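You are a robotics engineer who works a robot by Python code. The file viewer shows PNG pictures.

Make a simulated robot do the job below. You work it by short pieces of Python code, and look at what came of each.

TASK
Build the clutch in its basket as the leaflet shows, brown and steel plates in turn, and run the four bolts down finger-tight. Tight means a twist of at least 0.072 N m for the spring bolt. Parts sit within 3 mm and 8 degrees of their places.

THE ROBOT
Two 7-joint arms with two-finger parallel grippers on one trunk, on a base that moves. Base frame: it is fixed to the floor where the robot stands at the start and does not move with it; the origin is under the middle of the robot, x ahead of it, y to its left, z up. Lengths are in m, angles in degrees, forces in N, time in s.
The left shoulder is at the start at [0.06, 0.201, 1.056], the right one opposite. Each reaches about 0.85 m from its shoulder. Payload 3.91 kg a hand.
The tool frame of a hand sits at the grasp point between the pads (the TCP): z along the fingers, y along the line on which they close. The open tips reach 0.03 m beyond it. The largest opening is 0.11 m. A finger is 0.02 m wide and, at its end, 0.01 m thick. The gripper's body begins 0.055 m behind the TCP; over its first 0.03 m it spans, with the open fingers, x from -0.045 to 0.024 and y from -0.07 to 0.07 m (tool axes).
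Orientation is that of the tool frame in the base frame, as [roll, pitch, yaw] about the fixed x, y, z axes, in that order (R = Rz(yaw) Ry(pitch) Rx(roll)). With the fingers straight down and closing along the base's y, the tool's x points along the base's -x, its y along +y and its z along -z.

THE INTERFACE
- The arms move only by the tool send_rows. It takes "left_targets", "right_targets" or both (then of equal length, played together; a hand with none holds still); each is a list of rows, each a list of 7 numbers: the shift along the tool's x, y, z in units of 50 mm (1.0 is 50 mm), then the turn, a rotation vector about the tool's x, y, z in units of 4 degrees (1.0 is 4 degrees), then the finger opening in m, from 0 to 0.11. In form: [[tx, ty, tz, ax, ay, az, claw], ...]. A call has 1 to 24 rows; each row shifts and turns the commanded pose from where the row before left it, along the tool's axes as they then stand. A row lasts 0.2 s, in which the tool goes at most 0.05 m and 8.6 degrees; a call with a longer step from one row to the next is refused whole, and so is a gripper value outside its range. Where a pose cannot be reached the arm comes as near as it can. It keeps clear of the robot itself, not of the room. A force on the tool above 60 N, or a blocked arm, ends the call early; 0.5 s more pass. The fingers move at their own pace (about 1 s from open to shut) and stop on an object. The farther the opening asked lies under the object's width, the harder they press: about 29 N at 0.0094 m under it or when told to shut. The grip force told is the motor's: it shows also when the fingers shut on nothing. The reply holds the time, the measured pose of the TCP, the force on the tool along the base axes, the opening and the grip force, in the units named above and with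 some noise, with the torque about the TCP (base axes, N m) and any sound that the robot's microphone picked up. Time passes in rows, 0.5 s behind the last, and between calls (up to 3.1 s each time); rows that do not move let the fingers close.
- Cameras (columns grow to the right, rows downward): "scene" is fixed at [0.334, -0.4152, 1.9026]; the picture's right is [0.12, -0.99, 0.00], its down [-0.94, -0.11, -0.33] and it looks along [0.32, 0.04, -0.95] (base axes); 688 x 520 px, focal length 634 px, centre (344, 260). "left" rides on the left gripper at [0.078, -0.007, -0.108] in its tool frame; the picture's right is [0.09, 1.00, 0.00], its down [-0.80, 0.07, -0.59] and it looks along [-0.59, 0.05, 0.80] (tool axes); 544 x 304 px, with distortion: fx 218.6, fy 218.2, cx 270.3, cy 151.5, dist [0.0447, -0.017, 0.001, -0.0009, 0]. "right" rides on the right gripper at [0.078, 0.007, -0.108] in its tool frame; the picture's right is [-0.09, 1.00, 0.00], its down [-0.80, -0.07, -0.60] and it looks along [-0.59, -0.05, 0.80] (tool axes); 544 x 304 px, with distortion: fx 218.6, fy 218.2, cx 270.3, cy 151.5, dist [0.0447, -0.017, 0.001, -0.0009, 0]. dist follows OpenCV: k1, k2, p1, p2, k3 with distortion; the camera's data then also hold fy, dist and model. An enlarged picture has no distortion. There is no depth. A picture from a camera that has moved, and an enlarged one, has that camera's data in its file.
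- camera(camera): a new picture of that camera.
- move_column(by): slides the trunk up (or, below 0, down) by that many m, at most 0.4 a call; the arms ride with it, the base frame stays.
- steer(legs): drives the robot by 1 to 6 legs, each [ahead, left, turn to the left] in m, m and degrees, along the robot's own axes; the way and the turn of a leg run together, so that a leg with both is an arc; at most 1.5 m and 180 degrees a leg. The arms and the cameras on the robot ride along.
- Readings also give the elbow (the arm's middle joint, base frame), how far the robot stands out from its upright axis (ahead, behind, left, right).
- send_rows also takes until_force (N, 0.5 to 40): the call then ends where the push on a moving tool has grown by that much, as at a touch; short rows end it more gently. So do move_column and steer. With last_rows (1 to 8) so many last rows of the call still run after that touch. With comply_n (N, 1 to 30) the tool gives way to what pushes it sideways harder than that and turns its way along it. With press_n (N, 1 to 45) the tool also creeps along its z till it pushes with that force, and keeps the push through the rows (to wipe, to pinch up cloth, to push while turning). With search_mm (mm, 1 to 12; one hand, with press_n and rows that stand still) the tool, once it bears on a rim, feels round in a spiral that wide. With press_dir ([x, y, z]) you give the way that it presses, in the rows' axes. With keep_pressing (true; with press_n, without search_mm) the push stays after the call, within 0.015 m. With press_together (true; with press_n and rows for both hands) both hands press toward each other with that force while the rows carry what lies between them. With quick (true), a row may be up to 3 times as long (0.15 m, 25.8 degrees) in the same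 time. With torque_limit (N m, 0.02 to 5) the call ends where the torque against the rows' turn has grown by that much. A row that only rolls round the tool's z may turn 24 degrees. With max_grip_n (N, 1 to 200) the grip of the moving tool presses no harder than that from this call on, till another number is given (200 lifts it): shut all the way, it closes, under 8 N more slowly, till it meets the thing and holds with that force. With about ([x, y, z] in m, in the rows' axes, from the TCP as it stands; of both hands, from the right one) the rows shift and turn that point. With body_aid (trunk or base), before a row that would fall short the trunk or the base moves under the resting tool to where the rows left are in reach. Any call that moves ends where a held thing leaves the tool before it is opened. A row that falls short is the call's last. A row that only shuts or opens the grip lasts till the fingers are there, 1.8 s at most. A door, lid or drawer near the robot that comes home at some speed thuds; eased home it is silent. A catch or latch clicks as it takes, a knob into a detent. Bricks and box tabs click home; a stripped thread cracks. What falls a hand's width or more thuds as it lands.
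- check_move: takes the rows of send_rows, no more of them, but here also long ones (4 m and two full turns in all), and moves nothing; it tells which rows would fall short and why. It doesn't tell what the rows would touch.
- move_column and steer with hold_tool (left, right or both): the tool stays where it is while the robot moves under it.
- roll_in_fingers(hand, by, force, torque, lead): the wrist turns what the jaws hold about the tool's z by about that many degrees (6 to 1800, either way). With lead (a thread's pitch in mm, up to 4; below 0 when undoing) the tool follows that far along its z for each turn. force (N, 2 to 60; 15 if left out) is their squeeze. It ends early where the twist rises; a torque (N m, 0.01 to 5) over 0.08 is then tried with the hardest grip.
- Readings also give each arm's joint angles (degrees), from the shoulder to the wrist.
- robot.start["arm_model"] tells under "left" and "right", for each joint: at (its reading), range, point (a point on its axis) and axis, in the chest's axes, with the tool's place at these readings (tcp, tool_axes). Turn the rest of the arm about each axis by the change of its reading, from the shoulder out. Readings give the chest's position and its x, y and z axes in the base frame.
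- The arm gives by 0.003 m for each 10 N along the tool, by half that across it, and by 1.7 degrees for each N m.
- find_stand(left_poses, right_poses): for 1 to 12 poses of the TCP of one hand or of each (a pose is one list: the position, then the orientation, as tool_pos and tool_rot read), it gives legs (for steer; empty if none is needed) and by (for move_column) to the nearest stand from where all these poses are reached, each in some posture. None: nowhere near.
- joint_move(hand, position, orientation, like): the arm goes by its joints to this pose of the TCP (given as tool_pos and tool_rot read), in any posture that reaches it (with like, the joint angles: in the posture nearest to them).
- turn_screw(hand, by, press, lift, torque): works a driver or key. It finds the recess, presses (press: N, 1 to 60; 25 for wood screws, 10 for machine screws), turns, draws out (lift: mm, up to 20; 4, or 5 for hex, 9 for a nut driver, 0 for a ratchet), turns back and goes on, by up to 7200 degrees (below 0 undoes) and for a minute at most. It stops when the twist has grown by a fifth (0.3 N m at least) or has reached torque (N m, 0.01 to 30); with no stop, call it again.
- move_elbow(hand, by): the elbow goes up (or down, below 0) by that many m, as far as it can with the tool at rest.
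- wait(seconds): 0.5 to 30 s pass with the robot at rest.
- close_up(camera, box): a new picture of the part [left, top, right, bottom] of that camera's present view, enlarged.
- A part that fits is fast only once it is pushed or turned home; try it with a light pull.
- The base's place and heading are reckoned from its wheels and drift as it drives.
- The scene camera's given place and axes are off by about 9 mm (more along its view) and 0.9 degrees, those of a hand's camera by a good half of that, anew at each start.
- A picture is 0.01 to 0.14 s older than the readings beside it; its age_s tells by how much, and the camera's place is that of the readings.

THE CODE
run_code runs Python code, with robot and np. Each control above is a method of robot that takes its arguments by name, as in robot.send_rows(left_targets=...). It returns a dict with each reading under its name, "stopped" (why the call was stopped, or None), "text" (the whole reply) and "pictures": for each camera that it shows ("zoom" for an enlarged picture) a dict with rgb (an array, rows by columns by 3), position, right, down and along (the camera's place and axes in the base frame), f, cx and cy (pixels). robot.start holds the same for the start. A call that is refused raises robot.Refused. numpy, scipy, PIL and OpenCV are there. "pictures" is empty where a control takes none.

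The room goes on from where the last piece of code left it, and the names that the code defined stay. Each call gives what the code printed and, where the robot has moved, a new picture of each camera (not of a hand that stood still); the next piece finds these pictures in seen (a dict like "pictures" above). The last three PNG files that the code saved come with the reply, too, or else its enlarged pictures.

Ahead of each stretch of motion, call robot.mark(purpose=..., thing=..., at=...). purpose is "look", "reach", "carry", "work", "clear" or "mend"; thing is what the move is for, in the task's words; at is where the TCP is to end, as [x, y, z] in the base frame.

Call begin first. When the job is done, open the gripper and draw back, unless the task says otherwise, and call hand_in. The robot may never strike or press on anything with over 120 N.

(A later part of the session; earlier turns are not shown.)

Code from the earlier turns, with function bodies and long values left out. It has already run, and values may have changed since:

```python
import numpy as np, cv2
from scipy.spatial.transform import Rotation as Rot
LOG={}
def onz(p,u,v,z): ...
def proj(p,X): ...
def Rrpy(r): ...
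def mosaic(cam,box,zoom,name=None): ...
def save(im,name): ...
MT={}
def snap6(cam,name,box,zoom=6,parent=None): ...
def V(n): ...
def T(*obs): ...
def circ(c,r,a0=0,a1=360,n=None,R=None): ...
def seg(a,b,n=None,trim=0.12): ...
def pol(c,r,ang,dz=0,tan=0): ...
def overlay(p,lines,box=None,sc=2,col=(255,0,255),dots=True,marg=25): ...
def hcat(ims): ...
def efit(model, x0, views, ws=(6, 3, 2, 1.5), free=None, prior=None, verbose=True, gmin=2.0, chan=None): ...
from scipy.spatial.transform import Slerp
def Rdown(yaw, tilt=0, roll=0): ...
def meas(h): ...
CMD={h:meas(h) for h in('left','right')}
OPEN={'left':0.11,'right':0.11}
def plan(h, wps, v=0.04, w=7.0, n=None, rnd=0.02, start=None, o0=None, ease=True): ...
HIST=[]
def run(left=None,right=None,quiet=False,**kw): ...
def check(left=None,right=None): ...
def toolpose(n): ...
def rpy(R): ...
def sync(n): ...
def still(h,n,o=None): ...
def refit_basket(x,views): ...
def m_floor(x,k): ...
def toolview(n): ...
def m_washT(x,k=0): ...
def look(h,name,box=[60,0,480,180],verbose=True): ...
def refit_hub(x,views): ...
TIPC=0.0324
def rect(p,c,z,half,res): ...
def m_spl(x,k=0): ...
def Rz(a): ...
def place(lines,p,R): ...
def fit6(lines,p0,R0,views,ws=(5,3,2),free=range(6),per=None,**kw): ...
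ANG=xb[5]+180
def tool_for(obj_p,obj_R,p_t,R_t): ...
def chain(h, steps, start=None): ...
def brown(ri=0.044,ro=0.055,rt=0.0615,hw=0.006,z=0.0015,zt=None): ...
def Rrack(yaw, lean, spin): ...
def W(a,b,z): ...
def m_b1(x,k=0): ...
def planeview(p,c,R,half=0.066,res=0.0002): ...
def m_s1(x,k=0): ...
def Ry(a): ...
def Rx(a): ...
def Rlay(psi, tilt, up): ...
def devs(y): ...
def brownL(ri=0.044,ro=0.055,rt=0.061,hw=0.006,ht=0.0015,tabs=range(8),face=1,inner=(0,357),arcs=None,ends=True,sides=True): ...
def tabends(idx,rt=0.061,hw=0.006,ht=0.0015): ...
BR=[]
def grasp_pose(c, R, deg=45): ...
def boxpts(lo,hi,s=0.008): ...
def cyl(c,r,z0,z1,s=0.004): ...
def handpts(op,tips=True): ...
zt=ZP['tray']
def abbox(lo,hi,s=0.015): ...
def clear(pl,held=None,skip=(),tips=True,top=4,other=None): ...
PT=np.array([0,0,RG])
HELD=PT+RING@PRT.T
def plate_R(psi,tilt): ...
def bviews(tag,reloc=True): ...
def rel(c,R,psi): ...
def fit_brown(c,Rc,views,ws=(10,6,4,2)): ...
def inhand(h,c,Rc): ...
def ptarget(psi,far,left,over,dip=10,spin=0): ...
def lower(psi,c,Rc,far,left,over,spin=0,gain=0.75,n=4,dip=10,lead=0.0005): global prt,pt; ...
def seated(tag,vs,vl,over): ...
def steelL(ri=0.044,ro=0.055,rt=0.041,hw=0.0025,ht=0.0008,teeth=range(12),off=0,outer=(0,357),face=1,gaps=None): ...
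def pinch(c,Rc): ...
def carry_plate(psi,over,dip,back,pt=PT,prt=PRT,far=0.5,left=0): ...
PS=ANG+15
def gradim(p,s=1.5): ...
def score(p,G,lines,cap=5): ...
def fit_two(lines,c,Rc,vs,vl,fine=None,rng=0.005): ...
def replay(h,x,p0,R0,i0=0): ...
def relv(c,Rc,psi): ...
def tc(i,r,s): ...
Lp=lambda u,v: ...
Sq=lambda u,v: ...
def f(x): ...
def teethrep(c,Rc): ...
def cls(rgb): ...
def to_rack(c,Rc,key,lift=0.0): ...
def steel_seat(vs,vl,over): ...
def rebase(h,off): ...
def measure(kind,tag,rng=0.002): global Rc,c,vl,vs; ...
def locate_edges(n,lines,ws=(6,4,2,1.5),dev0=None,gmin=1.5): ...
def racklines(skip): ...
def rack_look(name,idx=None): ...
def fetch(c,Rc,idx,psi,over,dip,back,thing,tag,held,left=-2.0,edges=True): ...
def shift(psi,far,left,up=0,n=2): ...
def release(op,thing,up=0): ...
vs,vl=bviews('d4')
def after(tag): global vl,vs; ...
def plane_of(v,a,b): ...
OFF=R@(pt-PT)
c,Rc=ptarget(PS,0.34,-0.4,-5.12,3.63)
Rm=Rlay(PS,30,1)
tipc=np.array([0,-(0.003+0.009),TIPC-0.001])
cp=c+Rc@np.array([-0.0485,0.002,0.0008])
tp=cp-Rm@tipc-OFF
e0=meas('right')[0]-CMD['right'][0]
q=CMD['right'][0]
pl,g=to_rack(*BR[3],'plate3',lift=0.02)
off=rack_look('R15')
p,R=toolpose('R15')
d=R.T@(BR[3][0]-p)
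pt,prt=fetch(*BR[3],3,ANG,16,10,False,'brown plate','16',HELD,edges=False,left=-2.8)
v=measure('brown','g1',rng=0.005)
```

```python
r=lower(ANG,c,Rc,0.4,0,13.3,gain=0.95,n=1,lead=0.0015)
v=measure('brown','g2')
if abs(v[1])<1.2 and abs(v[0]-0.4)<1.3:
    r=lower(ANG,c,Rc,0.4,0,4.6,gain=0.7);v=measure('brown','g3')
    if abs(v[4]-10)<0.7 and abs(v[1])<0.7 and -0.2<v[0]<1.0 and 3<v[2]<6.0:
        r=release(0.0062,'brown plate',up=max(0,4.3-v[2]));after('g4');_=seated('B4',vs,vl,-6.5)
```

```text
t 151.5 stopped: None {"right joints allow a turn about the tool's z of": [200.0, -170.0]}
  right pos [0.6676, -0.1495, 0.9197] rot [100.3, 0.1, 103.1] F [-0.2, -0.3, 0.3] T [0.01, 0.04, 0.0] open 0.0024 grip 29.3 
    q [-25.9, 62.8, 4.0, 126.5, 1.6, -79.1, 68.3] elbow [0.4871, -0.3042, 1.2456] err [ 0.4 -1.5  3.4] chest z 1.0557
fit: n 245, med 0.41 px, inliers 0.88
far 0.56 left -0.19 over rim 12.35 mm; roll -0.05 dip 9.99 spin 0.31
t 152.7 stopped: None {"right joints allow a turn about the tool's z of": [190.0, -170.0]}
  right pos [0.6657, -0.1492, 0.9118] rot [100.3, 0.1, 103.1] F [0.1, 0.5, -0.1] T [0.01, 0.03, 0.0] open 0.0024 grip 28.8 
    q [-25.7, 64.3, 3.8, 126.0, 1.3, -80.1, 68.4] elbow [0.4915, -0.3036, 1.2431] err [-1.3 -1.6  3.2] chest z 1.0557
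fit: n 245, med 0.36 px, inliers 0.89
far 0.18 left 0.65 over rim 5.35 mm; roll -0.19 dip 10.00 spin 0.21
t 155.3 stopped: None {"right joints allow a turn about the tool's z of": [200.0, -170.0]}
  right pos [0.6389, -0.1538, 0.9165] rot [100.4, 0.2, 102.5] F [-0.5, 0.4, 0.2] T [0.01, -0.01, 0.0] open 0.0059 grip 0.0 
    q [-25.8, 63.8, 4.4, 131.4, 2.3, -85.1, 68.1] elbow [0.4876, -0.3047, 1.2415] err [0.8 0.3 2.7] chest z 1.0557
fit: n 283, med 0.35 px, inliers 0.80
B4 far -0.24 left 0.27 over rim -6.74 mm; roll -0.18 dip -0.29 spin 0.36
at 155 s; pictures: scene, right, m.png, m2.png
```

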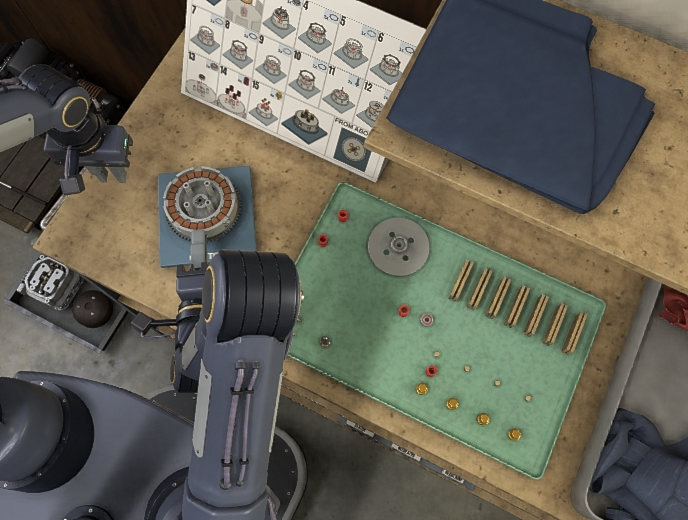

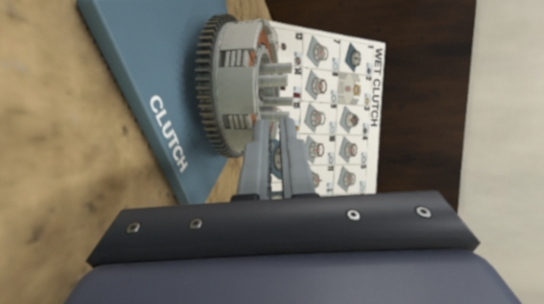

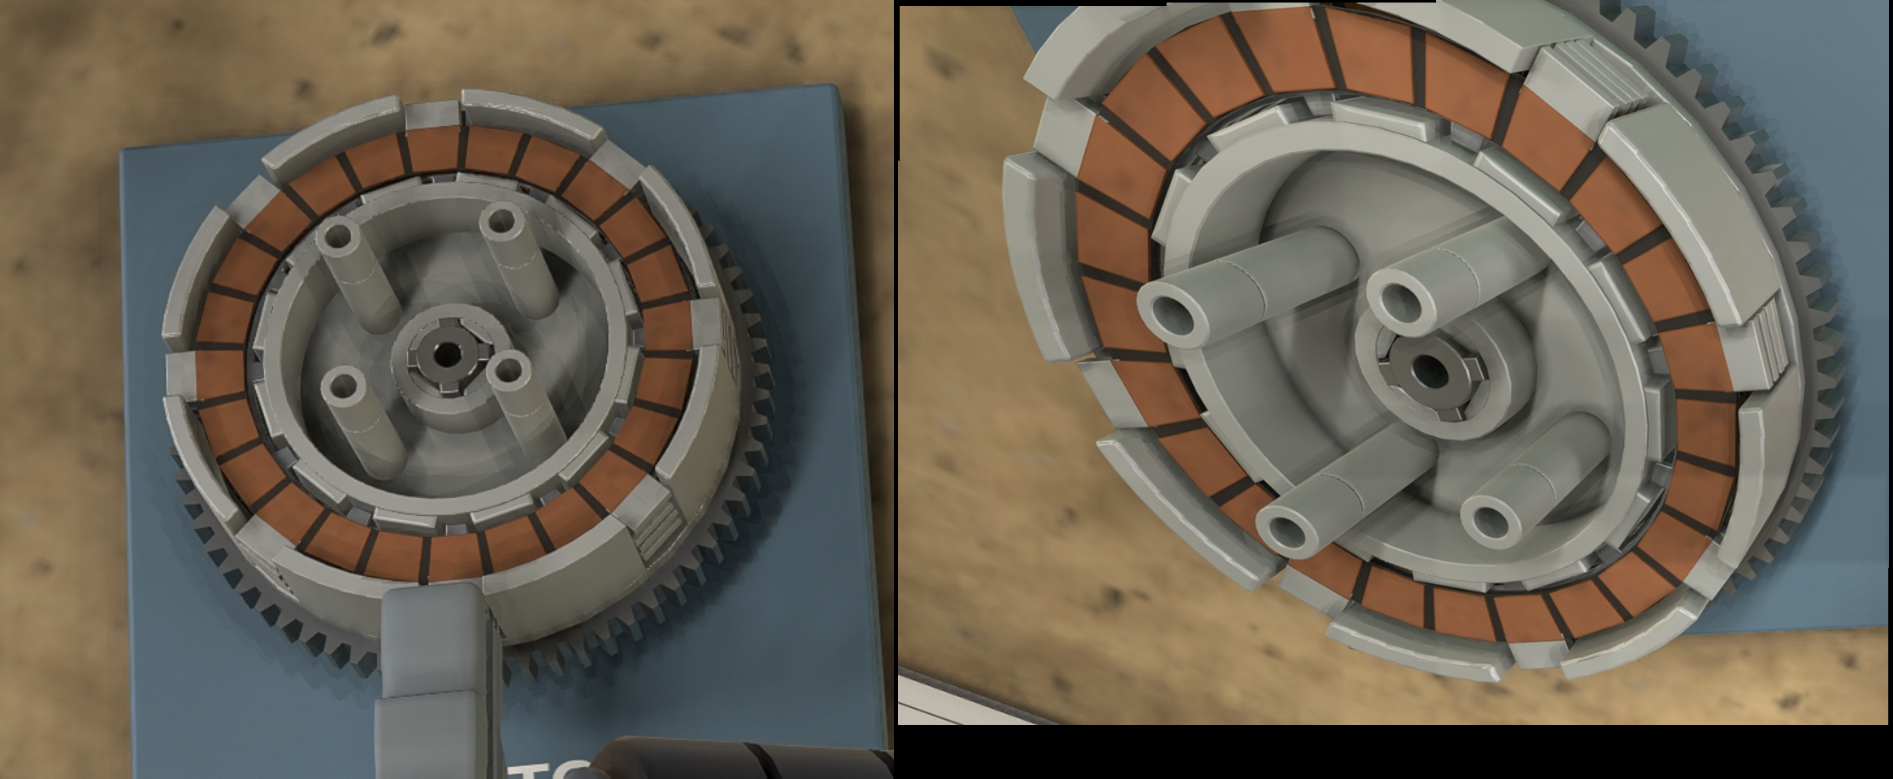

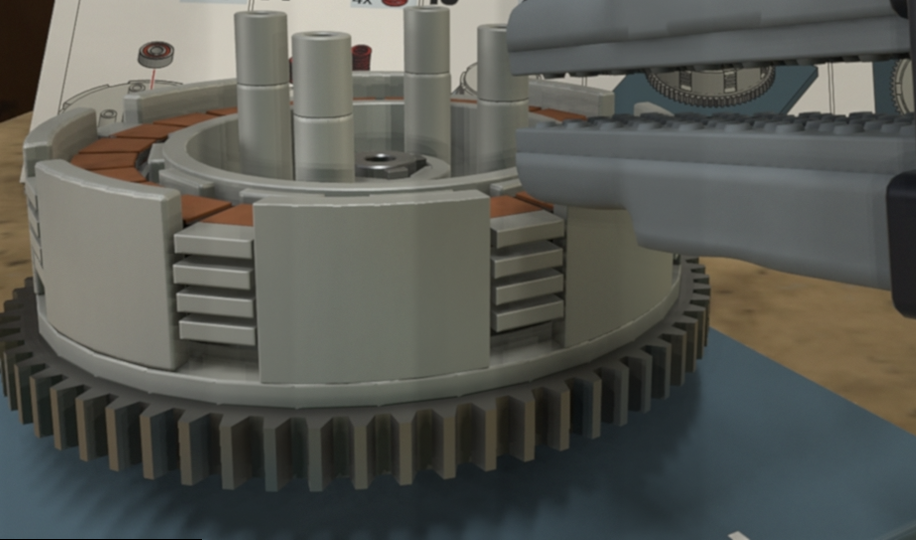

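```python
def silh(v,c,r,z0,z1,n=12,R=None):
    ax=np.array([0,0,1.]) if R is None else R[:,2];c=np.array(c,float);d=c+ax*(z0+z1)/2-v['position'];d-=ax*(d@ax);D=np.linalg.norm(d);d/=D;s=np.cross(ax,d)
    a=np.arcsin(min(r/D,0.99));return [seg(c+r*(k*s*np.cos(a)-d*np.sin(a))+ax*z0,c+r*(k*s*np.cos(a)-d*np.sin(a))+ax*z1,n,0) for k in(1,-1)]
def azim(v,c): return np.degrees(np.arctan2(*(v['position'][:2]-np.array(c[:2]))[::-1]))
def near(v,c,r,w=80,n=None): a=azim(v,c);return circ(c,r,a-w,a+w,n or 16)
def far_(v,c,r,w=80,n=None): a=azim(v,c)+180;return circ(c,r,a-w,a+w,n or 16)
X,e=T(('Sh',299,887),('L1h',68/1.5,83/1.5));print(X,e,X[2]-zt)
vP=[V('Sh'),V('L1h'),V('L2f'),V('L0')]
def m_push(x,k):
    cx,cy,zf,rf,rs,ztop,rt=x;v=vP[k];L=[near(v,[cx,cy,zf],rf,110,24),circ([cx,cy,ztop],rt,0,340,14)]
    if k: L+=silh(v,[cx,cy,0],rs,zf+0.003,ztop-0.004)
    return L
xp=efit(m_push,[X[0],X[1],zt+0.012,0.008,0.0038,X[2],0.002],vP,ws=(6,4,2,1.5));print((xp-[0,0,zt,0,0,zt,0])*1e3)
save(hcat([overlay(v,m_push(xp,k),sc=4,marg=18) for k,v in enumerate(vP)]),'m')
snapPP=[V('Sh'),V('R2'),V('R7'),V('R1f2'),V('L0')]
hs=[onz(V('Sh'),*uv,zt+0.006) for uv in[(702,265),(816,300),(783,408),(669,372)]];c0=np.mean(hs,0);a0=np.degrees(np.arctan2(*(hs[0]-c0)[[1,0]]));print(c0,a0)
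def m_pp(x,k):
    cx,cy,z1,ro,ang,rh,rp,zb,rb,rr,zr,rc=x;v=snapPP[k]
    L=[circ([cx,cy,z1],ro,0,357,90) if k==0 else far_(v,[cx,cy,z1],ro,100,50),circ([cx,cy,zb],rb,0,350,36),circ([cx,cy,zb],rr,0,350,30)]
    L+=[circ(pol([cx,cy,z1],rp,ang+90*i),rh,0,340,18) for i in range(4)]
    if k==0: L+=[circ([cx,cy,zr],rc,0,340,16)]
    if k in(1,2,3): L+=[near(v,[cx,cy,z1],rb,70)]
    return L
xq=efit(m_pp,[c0[0],c0[1],zt+0.006,0.055,a0,0.0056,0.025,zt+0.016,0.0145,0.0115,zt+0.012,0.0045],snapPP,ws=(6,4,2,1.5));print((xq-[0,0,zt,0,0,0,0,zt,0,0,zt,0])*[1e3,1e3,1e3,1e3,1,1e3,1e3,1e3,1e3,1e3,1e3,1e3])
save(hcat([overlay(v,m_pp(xq,k),sc=1.5) for k,v in enumerate(snapPP[:3])]),'m2')
```

```text
[ 0.5268 -0.3731  0.8596] [0.2, 0.2] 0.03876875928865897
fit: n 189, med 0.39 px, inliers 0.79
[ 527.0975 -373.4634   12.0751    7.7942    3.574    38.588     2.5508]
[ 0.7137 -0.4834  0.8268] 33.68606291877696
fit: n 900, med 0.28 px, inliers 0.86
[ 713.0294 -483.446     6.8976   54.9078   33.6086    5.5215   25.1184   18.6678   14.4325   11.2218   14.908     4.5618]
at 155 s; pictures: m.png, m2.png
```

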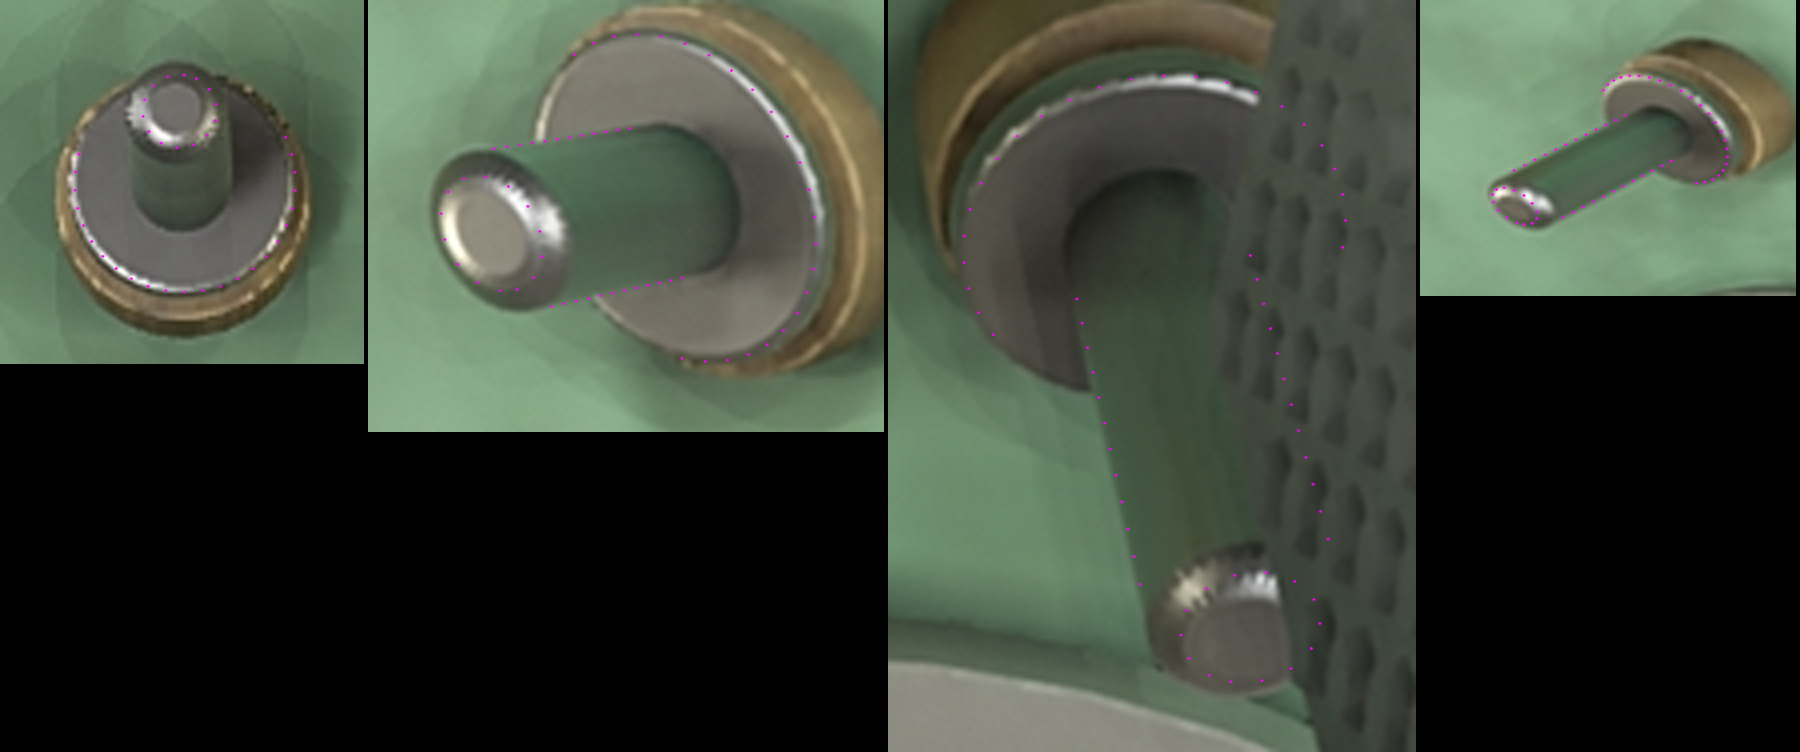

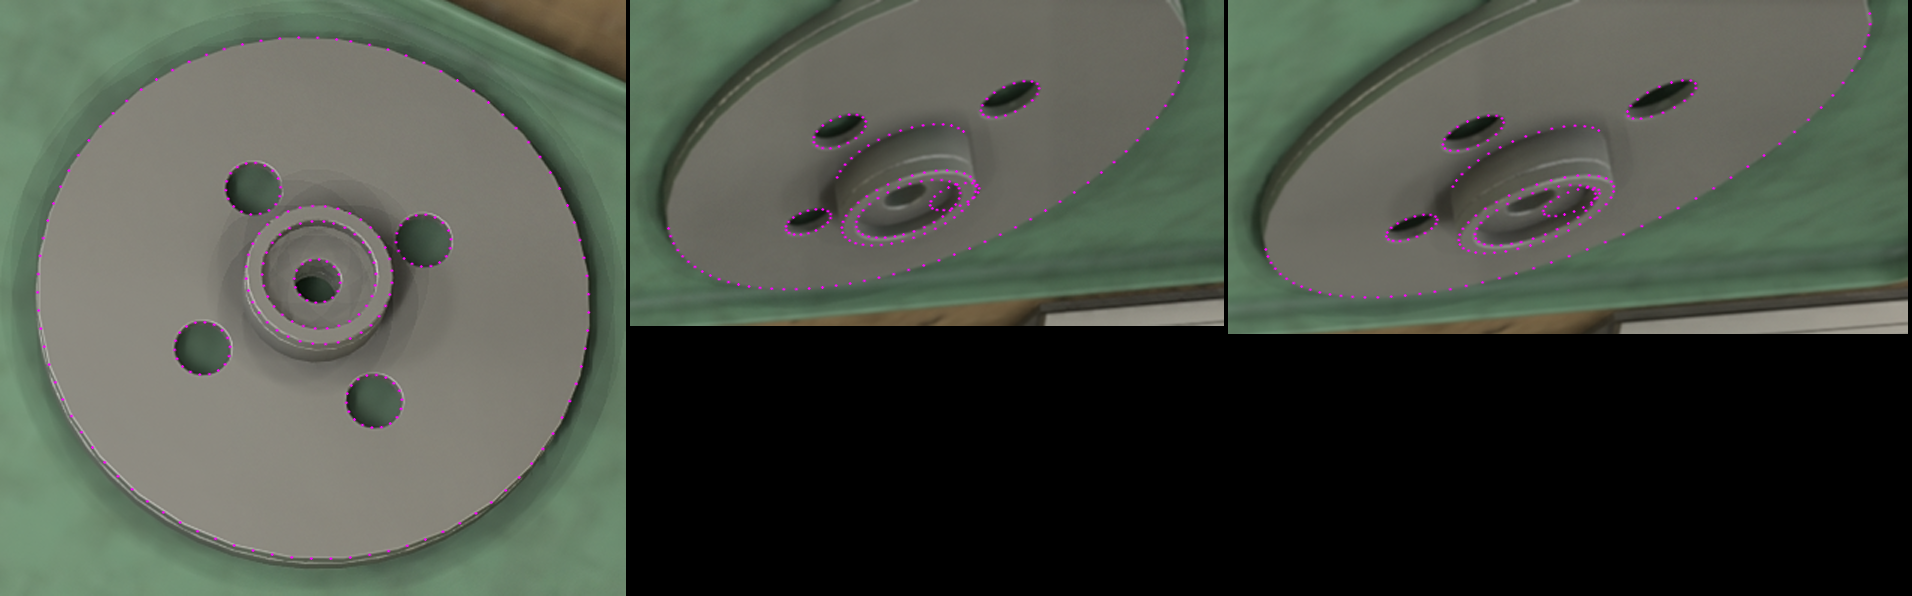

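```python
def fix_orient(h,last=14):
    R=np.eye(3);Q=[]
    for args,kw,r in HIST:
        if h+'_targets' not in args: continue
        for row in args[h+'_targets']: R=R@Rot.from_rotvec(np.radians(np.array(row[3:6])*4)).as_matrix()
        Q.append(Rrpy(r[h+'_tool_rot'])@R.T)
    M=Rot.from_matrix(Q[-last:]).mean().as_matrix();Rn=M@R
    print(h,'orientation fix',np.degrees(Rot.from_matrix(Rn@CMD[h][1].T).as_rotvec()),'spread',np.degrees(Rot.from_matrix([q@M.T for q in Q[-last:]]).as_rotvec()).std(0));CMD[h]=(CMD[h][0],Rn)
fix_orient('right',20);fix_orient('left',10)
CMD['left']=(toolpose('LPg4')[0],CMD['left'][1]);CMD['right']=(meas('right')[0]+[-0.001,0,-0.0015],CMD['right'][1])
PARK2=(np.array([0.71,0.046,0.914]),Rdown(185,0,25))
pL2=plan('left',[(*PARK2,None)],v=0.02,w=5)
YP=147.6
gP=np.array([xp[0],xp[1],xp[2]+0.008+TIPC]);p,R=CMD['right']
mid=Slerp([0,1],Rot.from_matrix([R,Rdown(YP)]))
pr=plan('right',[(p+[-0.03,-0.06,0.04],mid(0.25).as_matrix(),None),(gP+[0.01,0.02,0.06],Rdown(YP),0.02),(gP+[0,0,0.028],None,None)],v=0.04,w=7.5)
clear(pr,top=5,other='left');clear(pL2);check(left=pL2,right=pr)
```

```text
right orientation fix [0.1378 0.2032 0.0302] spread [0.1527 0.1662 0.1645]
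left orientation fix [-0.0134 -0.046  -0.1448] spread [0.1663 0.0901 0.1329]
clearance: [(('hand', 'push'), 6, 14), (('hand', 'basket'), 19, 0), (('hand', 'bench'), 42, 0), (('hand', 'posts'), 51, 0)]
clearance: [(('hand', 'bench'), 55, 6)]
left 7 rows: every row is in reach
right 15 rows: every row is in reach
at 155 s; pictures: scene
```

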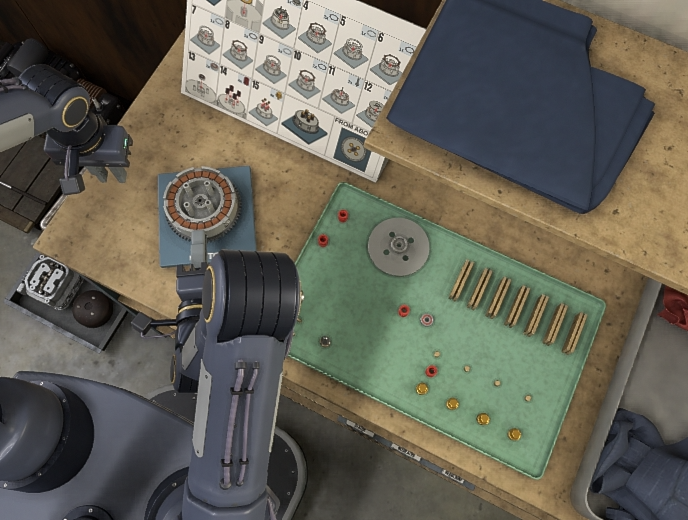

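```python
import inspect
r=robot.camera(camera='scene');im=r['pictures']['scene']['rgb'];save(cv2.resize(im,None,fx=2,fy=2,interpolation=cv2.INTER_CUBIC),'m')
print(CMD,OPEN);print([ (np.round(p[0],4),np.round(rpy(p[1]),1),p[2]) for p in pr]);print([ (np.round(p[0],4),np.round(rpy(p[1]),1),p[2]) for p in pL2]);print(list(LOG.keys()))
```

```text
{'left': (array([0.7367, 0.0019, 0.9724]), array([[-0.9964, -0.0846,  0.0008],
       [-0.0846,  0.9964, -0.0002],
       [-0.0008, -0.0003, -1.    ]])), 'right': (array([ 0.6379, -0.1538,  0.915 ]), array([[-0.2191,  0.1724,  0.9603],
       [ 0.9757,  0.0381,  0.2158],
       [ 0.0006,  0.9843, -0.1766]]))} {'left': 0.02, 'right': 0.0072}
[(array([ 0.6343, -0.161 ,  0.9198]), array([102.4,   0.9, 103.8]), 0.0072), (array([ 0.6263, -0.1771,  0.9305]), array([107.6,   2.8, 106.5]), 0.0072), (array([ 0.6164, -0.1968,  0.9436]), array([114. ,   4.7, 109.9]), 0.0072), (array([ 0.607 , -0.2155,  0.9536]), array([120.5,   6.3, 113.6]), 0.007388877423285601), (array([ 0.5991, -0.2311,  0.9523]), array([127.2,   7.4, 117.5]), 0.008789191280127737), (array([ 0.5914, -0.2464,  0.9499]), array([133.9,   8. , 121.5]), 0.010189505136969876), (array([ 0.5836, -0.2617,  0.9476]), array([140.7,   8.2, 125.5]), 0.01158981899381201), (array([ 0.5759, -0.277 ,  0.9452]), array([147.4,   8. , 129.5]), 0.01299013285065415), (array([ 0.5681, -0.2923,  0.9428]), array([154.1,   7.2, 133.4]), 0.014390446707496287), (array([ 0.5604, -0.3075,  0.9404]), array([160.8,   6. , 137.3]), 0.015790760564338424), (array([ 0.5526, -0.3228,  0.9381]), array([167.3,   4.4, 140.9]), 0.017191074421180563), (array([ 0.5449, -0.3381,  0.9357]), array([173.7,   2.4, 144.4]), 0.018591388278022696), (array([ 0.5369, -0.354 ,  0.9296]), array([179.2,   0.3, 147.2]), 0.01998873943137213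), (array([ 0.5298, -0.368 ,  0.9101]), array([180. ,   0. , 147.6]), 0.02), (array([ 0.5271, -0.3735,  0.9013]), array([180. ,   0. , 147.6]), 0.02)]
[(array([0.7348, 0.005 , 0.9683]), array([-178.2,    0. , -175.1]), 0.02), (array([0.7306, 0.012 , 0.9591]), array([-174.3,    0. , -175.1]), 0.02), (array([0.7255, 0.0205, 0.9478]), array([-169.5,    0. , -175.1]), 0.02), (array([0.7203, 0.029 , 0.9365]), array([-164.6,    0. , -175.1]), 0.02), (array([0.7152, 0.0375, 0.9253]), array([-159.8,    0. , -175. ]), 0.02), (array([0.7114, 0.0437, 0.9171]), array([-156.3,    0. , -175. ]), 0.02), (array([0.71 , 0.046, 0.914]), array([-155.,    0., -175.]), 0.02)]
['hl1', 'hr1', 'hr2', 's1', 's2', 's3', 'f1', 'f2', 'f3', 'q1', 'q2', 'q3', 'L0', 'R0', 'S0', 'Sb', 'Sh', 'Sp', 'L1', 'R1', 'L1b', 'L1h', 'L1p', 'L2', 'L2f', 'L3', 'L3f', 'L4', 'L4f', 'L5', 'L5f', 'L6', 'L6f', 'L7', 'L7f', 'L8', 'sb2', 'L8f', 'L9', 'L9f', 'L10', 'L10f', 'L11', 'L12', 'L12f', 'L13', 'L13f', 'L14', 'L14f', 'L15', 'R1f1', 'R1f2', 'R2', 'L16', 'R2f', 'leaf2', 'R2p', 'R3', 'R3f', 'Sa1', 'La1', 'R4', 'LPa1', 'Sa2', 'LPa2', 'La2', 'Sa3', 'LPa3', 'La3', 'R5', 'Sa4', 'LPa4', 'La4', 'Sa5', 'LPa5', 'La5', 'R6', 'Sb1', 'LPb1', 'Lb1', 'Sb2', 'LPb2', 'Lb2', 'Sb3', 'LPb3', 'Lb3', 'Sb4', 'LPb4', 'Lb4', 'Sb5', 'LPb5', 'Lb5', 'R7', 'Sb6', 'LPb6', 'Lb6', 'R8', 'Sc1', 'LPc1', 'Lc1', 'Sc2', 'LPc2', 'Lc2', 'Sc3', 'LPc3', 'Lc3', 'Sc4', 'LPc4', 'Lc4', 'R9', 'R10', 'Sd1', 'LPd1', 'Ld1', 'Sd2', 'LPd2', 'Ld2', 'Sd3', 'LPd3', 'Ld3', 'Sd4', 'LPd4', 'Ld4', 'R11', 'R12', 'Se1', 'LPe1', 'Le1', 'Se2', 'LPe2', 'Le2', 'Se3', 'LPe3', 'Le3', 'Se4', 'LPe4', 'Le4', 'tmp', 'R13', 'Sf1', 'LPf1', 'Lf1', 'Sf2', 'LPf2', 'Lf2', 'Sf3', 'LPf3', 'Lf3', 'Sf4', 'LPf4', 'Lf4', 'Sf5', 'LPf5', 'Lf5', 'R15', 'R16', 'Sg1', 'LPg1', 'Lg1', 'Sg2', 'LPg2', 'Lg2',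 'Sg3', 'LPg3', 'Lg3', 'Sg4', 'LPg4', 'Lg4']
at 155 s; pictures: m.png
```

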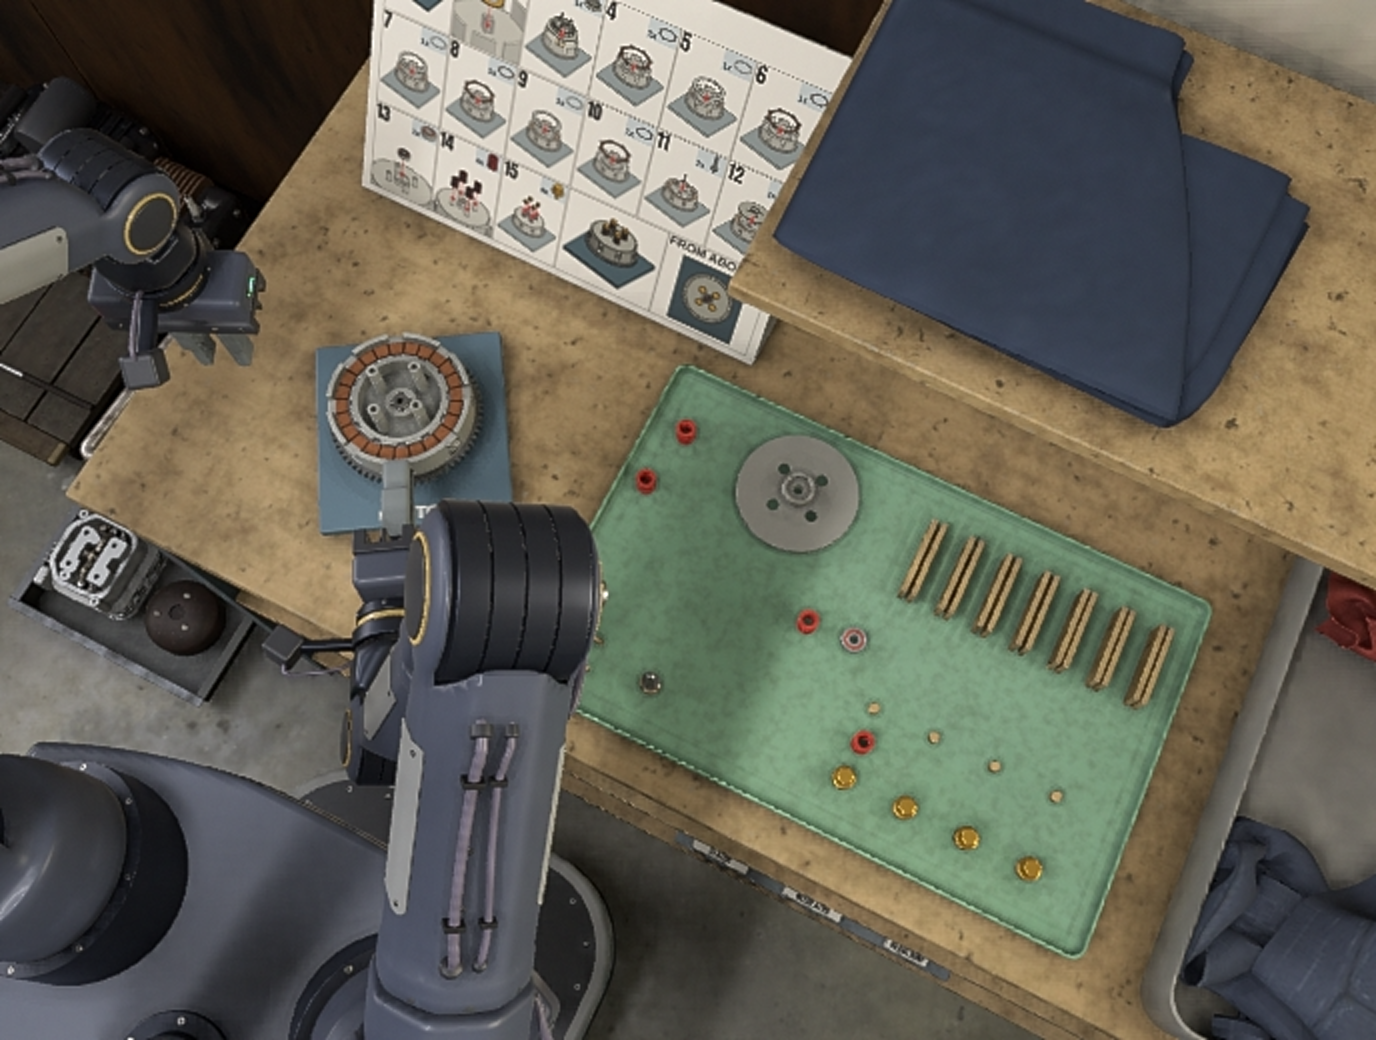

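```python
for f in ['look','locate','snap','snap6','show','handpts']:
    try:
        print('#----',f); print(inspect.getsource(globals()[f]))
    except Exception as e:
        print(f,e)
v=mosaic('scene',[180,30,400,185],6,'leaf3');save(v,'m');print(v['rgb'].shape)
```

```text
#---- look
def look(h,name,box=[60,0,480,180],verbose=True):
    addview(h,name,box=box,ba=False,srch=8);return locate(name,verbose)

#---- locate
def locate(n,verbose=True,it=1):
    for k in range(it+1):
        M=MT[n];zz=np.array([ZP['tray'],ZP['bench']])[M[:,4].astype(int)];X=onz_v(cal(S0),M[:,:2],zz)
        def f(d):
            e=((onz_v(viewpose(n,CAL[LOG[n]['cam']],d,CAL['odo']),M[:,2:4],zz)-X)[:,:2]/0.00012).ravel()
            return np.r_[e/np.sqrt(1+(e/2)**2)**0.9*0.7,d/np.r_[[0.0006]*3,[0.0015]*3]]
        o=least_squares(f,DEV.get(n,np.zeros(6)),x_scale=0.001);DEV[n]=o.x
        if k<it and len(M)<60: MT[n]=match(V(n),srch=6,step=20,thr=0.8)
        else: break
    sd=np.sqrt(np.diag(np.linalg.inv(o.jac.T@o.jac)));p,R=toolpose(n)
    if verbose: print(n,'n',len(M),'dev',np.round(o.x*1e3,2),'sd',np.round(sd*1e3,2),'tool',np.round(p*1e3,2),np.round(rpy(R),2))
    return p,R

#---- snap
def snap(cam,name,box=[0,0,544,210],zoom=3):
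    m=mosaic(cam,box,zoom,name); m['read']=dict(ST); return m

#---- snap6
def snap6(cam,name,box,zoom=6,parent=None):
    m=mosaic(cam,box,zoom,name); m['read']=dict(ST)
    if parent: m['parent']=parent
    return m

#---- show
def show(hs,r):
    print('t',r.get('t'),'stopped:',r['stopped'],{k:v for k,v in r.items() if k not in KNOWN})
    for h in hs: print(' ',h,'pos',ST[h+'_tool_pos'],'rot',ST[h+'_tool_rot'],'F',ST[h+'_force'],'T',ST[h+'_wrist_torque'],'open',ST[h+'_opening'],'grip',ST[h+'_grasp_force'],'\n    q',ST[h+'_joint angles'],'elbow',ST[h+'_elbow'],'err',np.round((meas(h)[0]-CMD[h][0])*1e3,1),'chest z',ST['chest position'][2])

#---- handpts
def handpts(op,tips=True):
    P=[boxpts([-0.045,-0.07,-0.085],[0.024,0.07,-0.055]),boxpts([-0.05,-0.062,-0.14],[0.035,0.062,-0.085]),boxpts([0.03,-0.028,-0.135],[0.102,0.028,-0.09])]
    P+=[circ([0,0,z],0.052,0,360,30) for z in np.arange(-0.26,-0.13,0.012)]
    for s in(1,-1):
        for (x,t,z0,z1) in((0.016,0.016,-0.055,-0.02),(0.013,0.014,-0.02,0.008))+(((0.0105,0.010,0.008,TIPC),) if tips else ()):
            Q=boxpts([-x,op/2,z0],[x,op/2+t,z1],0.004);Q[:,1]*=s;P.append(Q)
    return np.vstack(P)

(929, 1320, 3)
at 155 s; pictures: m.png
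```

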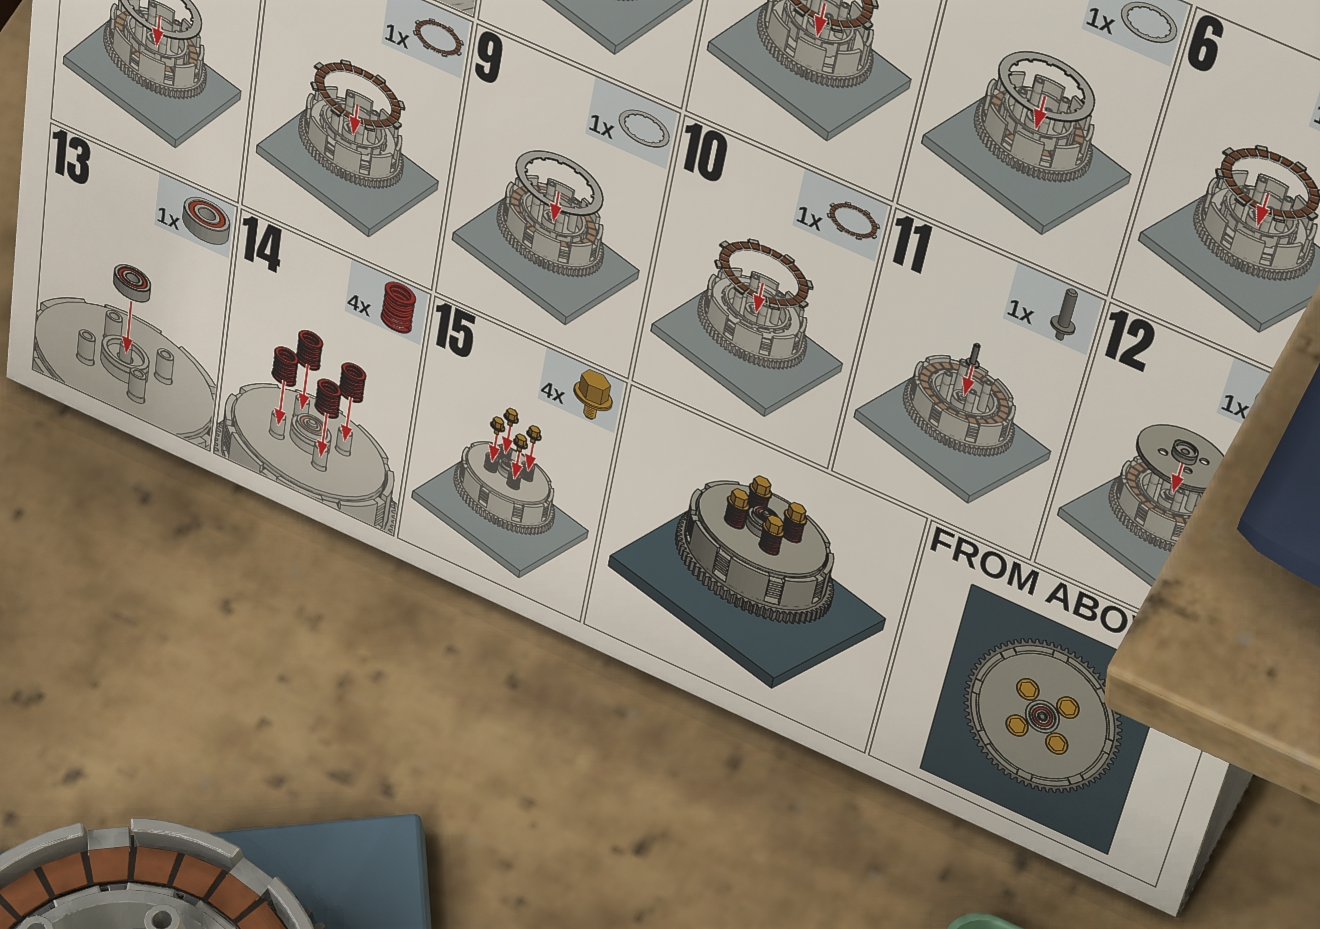

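```python
robot.mark(purpose='reach',thing='pusher',at=[float(x) for x in gP])
r=run(left=pL2,right=pr)
p,R=look('right','R17');print('cmd',CMD['right'][0],'true-cmd',(p-CMD['right'][0])*1e3, np.degrees(Rot.from_matrix(R@CMD['right'][1].T).as_rotvec()))
uv=proj(V('R17'),[xp[0],xp[1],0.845])[0];print(uv)
v=snap6('right','R17p',[uv[0]-45,uv[1]-40,uv[0]+45,uv[1]+40],parent='R17')
def m_push(x,v): 
    return [circ([x[0],x[1],x[2]],x[3]),circ([x[0],x[1],x[5]],x[6])]+silh(v,[x[0],x[1],0],x[4],x[2]+0.004,x[5]-0.002)
save(hcat([overlay(V('R17p'),m_push(xp,V('R17p')),sc=2,marg=60)]),'m')
```

```text
t 159.1 stopped: None {"left joints allow a turn about the tool's z of": [230.0, -220.0], "right joints allow a turn about the tool's z of": [210.0, -250.0]}
  left pos [0.7127, 0.0443, 0.9144] rot [-155.0, -0.2, -175.0] F [0.1, 0.4, 0.1] T [0.0, 0.01, 0.02] open 0.02 grip 0.0 
    q [17.3, 23.1, -4.4, 111.2, 13.1, 38.4, -8.7] elbow [0.5054, 0.1881, 1.3361] err [ 2.7 -1.7  0.4] chest z 1.056
  right pos [0.5276, -0.375, 0.9037] rot [180.0, -0.3, 147.5] F [0.2, 0.1, 0.4] T [-0.02, 0.01, -0.02] open 0.0202 grip 0.2 
    q [1.4, 27.7, 8.9, 118.0, -36.2, 43.4, 48.6] elbow [0.323, -0.434, 1.3382] err [ 0.5 -1.5  2.4] chest z 1.056
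R17 n 117 dev [-1.89  0.68  0.8  -2.12 -0.27 -0.24] sd [0.05 0.1  0.05 0.56 0.45 0.25] tool [ 526.03 -374.13  902.99] [-179.87   -0.32  147.53]
cmd [ 0.5271 -0.3735  0.9013] true-cmd [-1.0632 -0.6664  1.6775] [ 0.0615  0.345  -0.0706]
[635.7074 340.1908]
Traceback (most recent call last):
  File "code99", line 8, in <module>
    save(hcat([overlay(V('R17p'),m_push(xp,V('R17p')),sc=2,marg=60)]),'m')
               ~~~~~~~^^^^^^^^^^^^^^^^^^^^^^^^^^^^^^^^^^^^^^^^^^^^^
  File "code21", line 20, in overlay
    im=cv2.resize(p['rgb'][box[1]:box[3],box[0]:box[2]],None,fx=sc,fy=sc,interpolation=cv2.INTER_CUBIC).copy()
       ~~~~~~~~~~^^^^^^^^^^^^^^^^^^^^^^^^^^^^^^^^^^^^^^^^^^^^^^^^^^^^^^^^^^^^^^^^^^^^^^^^^^^^^^^^^^^^^^
cv2.error: OpenCV(4.12.0) /io/opencv/modules/imgproc/src/resize.cpp:4208: error: (-215:Assertion failed) !ssize.empty() in function 'resize'
at 159 s; pictures: scene, right, left, 1368_zoom.png, 1369_zoom.png, 1370_zoom.png
```

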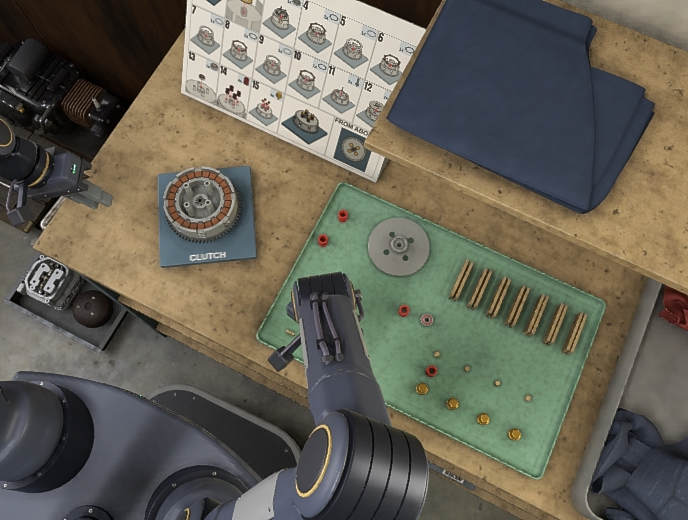

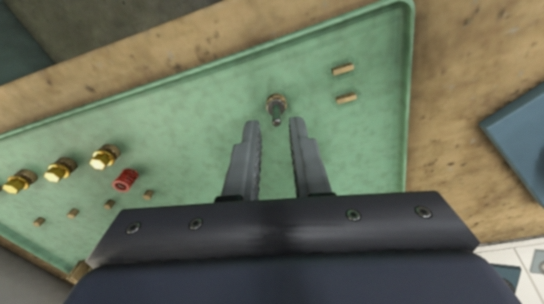

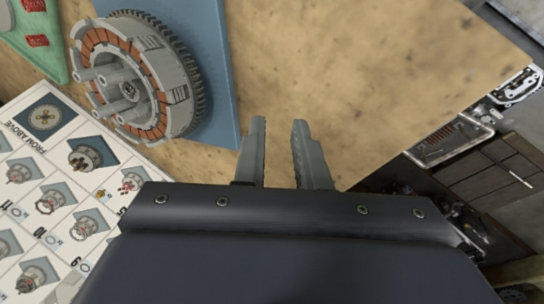

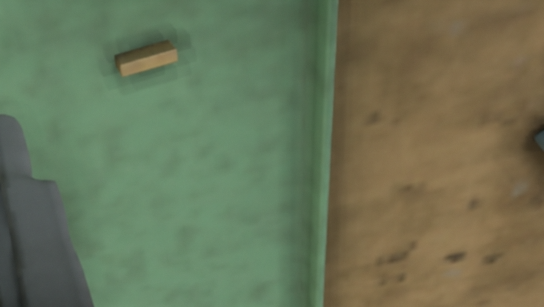

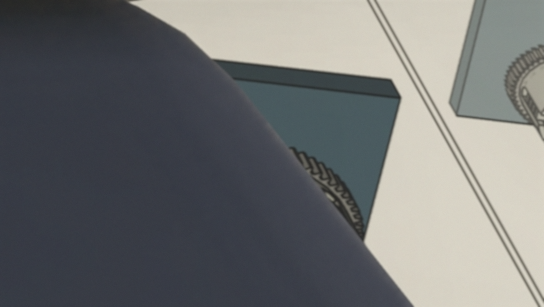

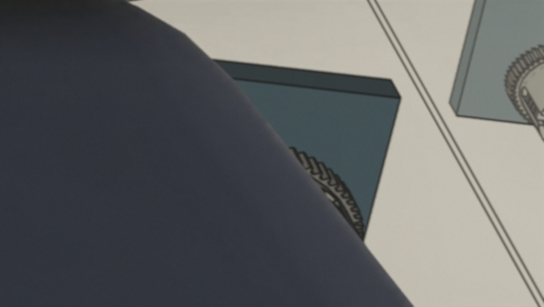

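```python
def rawuv(n,X):
    v=V(n);q=dict(v);q.update(f=218.6,fy=218.2,cx=270.3,cy=151.5,dist=[0.0447,-0.017,0.001,-0.0009,0]);return proj(q,X)
def zoomat(n,name,X,hw=44,hh=25):
    uv=rawuv(n,X);c0=uv.min(0);c1=uv.max(0)
    box=[max(0,c0[0]-hw),max(0,c0[1]-hh),min(544,c1[0]+hw),min(304,c1[1]+hh)]
    snap6(LOG[n]['cam'],name,box,parent=n);return V(name)
v=zoomat('R17','R17p',[xp[0],xp[1],0.845],44,30)
save(hcat([overlay(v,m_push(xp,v),sc=4,marg=50),overlay(v,[],box=[150,50,400,330],sc=3)]),'m')
```

```text
at 159 s; pictures: m.png
```

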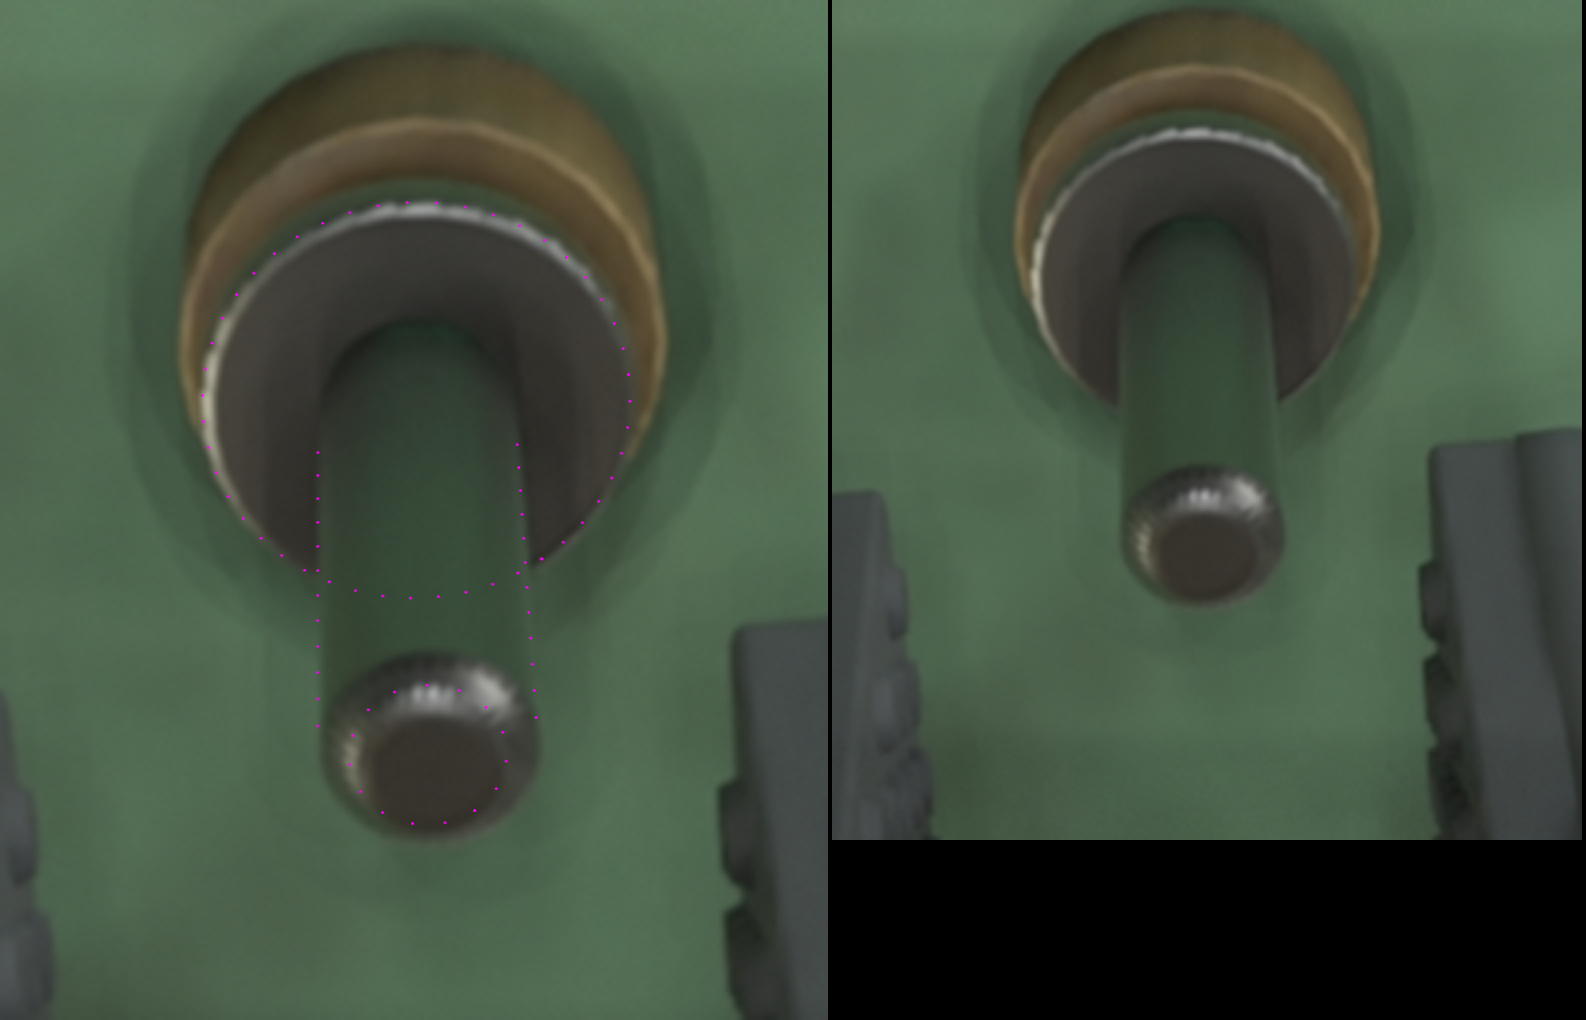

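```python
p,R=toolpose('R17');rebase('right',p-CMD['right'][0])
RP=Rdown(YP)
pl=plan('right',[(gP+[0,0,0.012],RP,0.016),(gP,RP,0.014)],n=4,rnd=0.004)
pl+=[(gP,RP,0.0)]*4
r=run(right=pl,max_grip_n=25)
p,R=look('right','R18');print('true-cmd',(p-CMD['right'][0])*1e3)
v=zoomat('R18','R18p',[xp[0],xp[1],0.840],44,30)
save(hcat([overlay(v,m_push(xp,v),sc=3,marg=80)]),'m')
```

```text
t 161.6 stopped: None {'left_mean force': [-0.11, -0.04, -0.19], 'right_mean force': [-0.17, 0.55, 1.79], "right joints allow a turn about the tool's z of": [210.0, -250.0]}
  right pos [0.5276, -0.3738, 0.8729] rot [180.0, 0.0, 147.6] F [-0.8, 0.5, 2.0] T [0.06, -0.01, -0.02] open 0.006 grip 28.5 
    q [0.7, 32.2, 6.1, 118.8, -39.9, 37.7, 51.5] elbow [0.3445, -0.4361, 1.3258] err [ 0.5 -0.3 -0.4] chest z 1.056
R18 n 59 dev [-2.07  0.14 -0.42 -1.2   1.28  1.09] sd [0.08 0.12 0.07 0.83 0.9  0.41] tool [ 527.25 -373.35  872.25] [179.96  -0.02 147.6 ]
true-cmd [ 0.1523  0.1173 -1.0679]
at 162 s; pictures: scene, right, m.png
```

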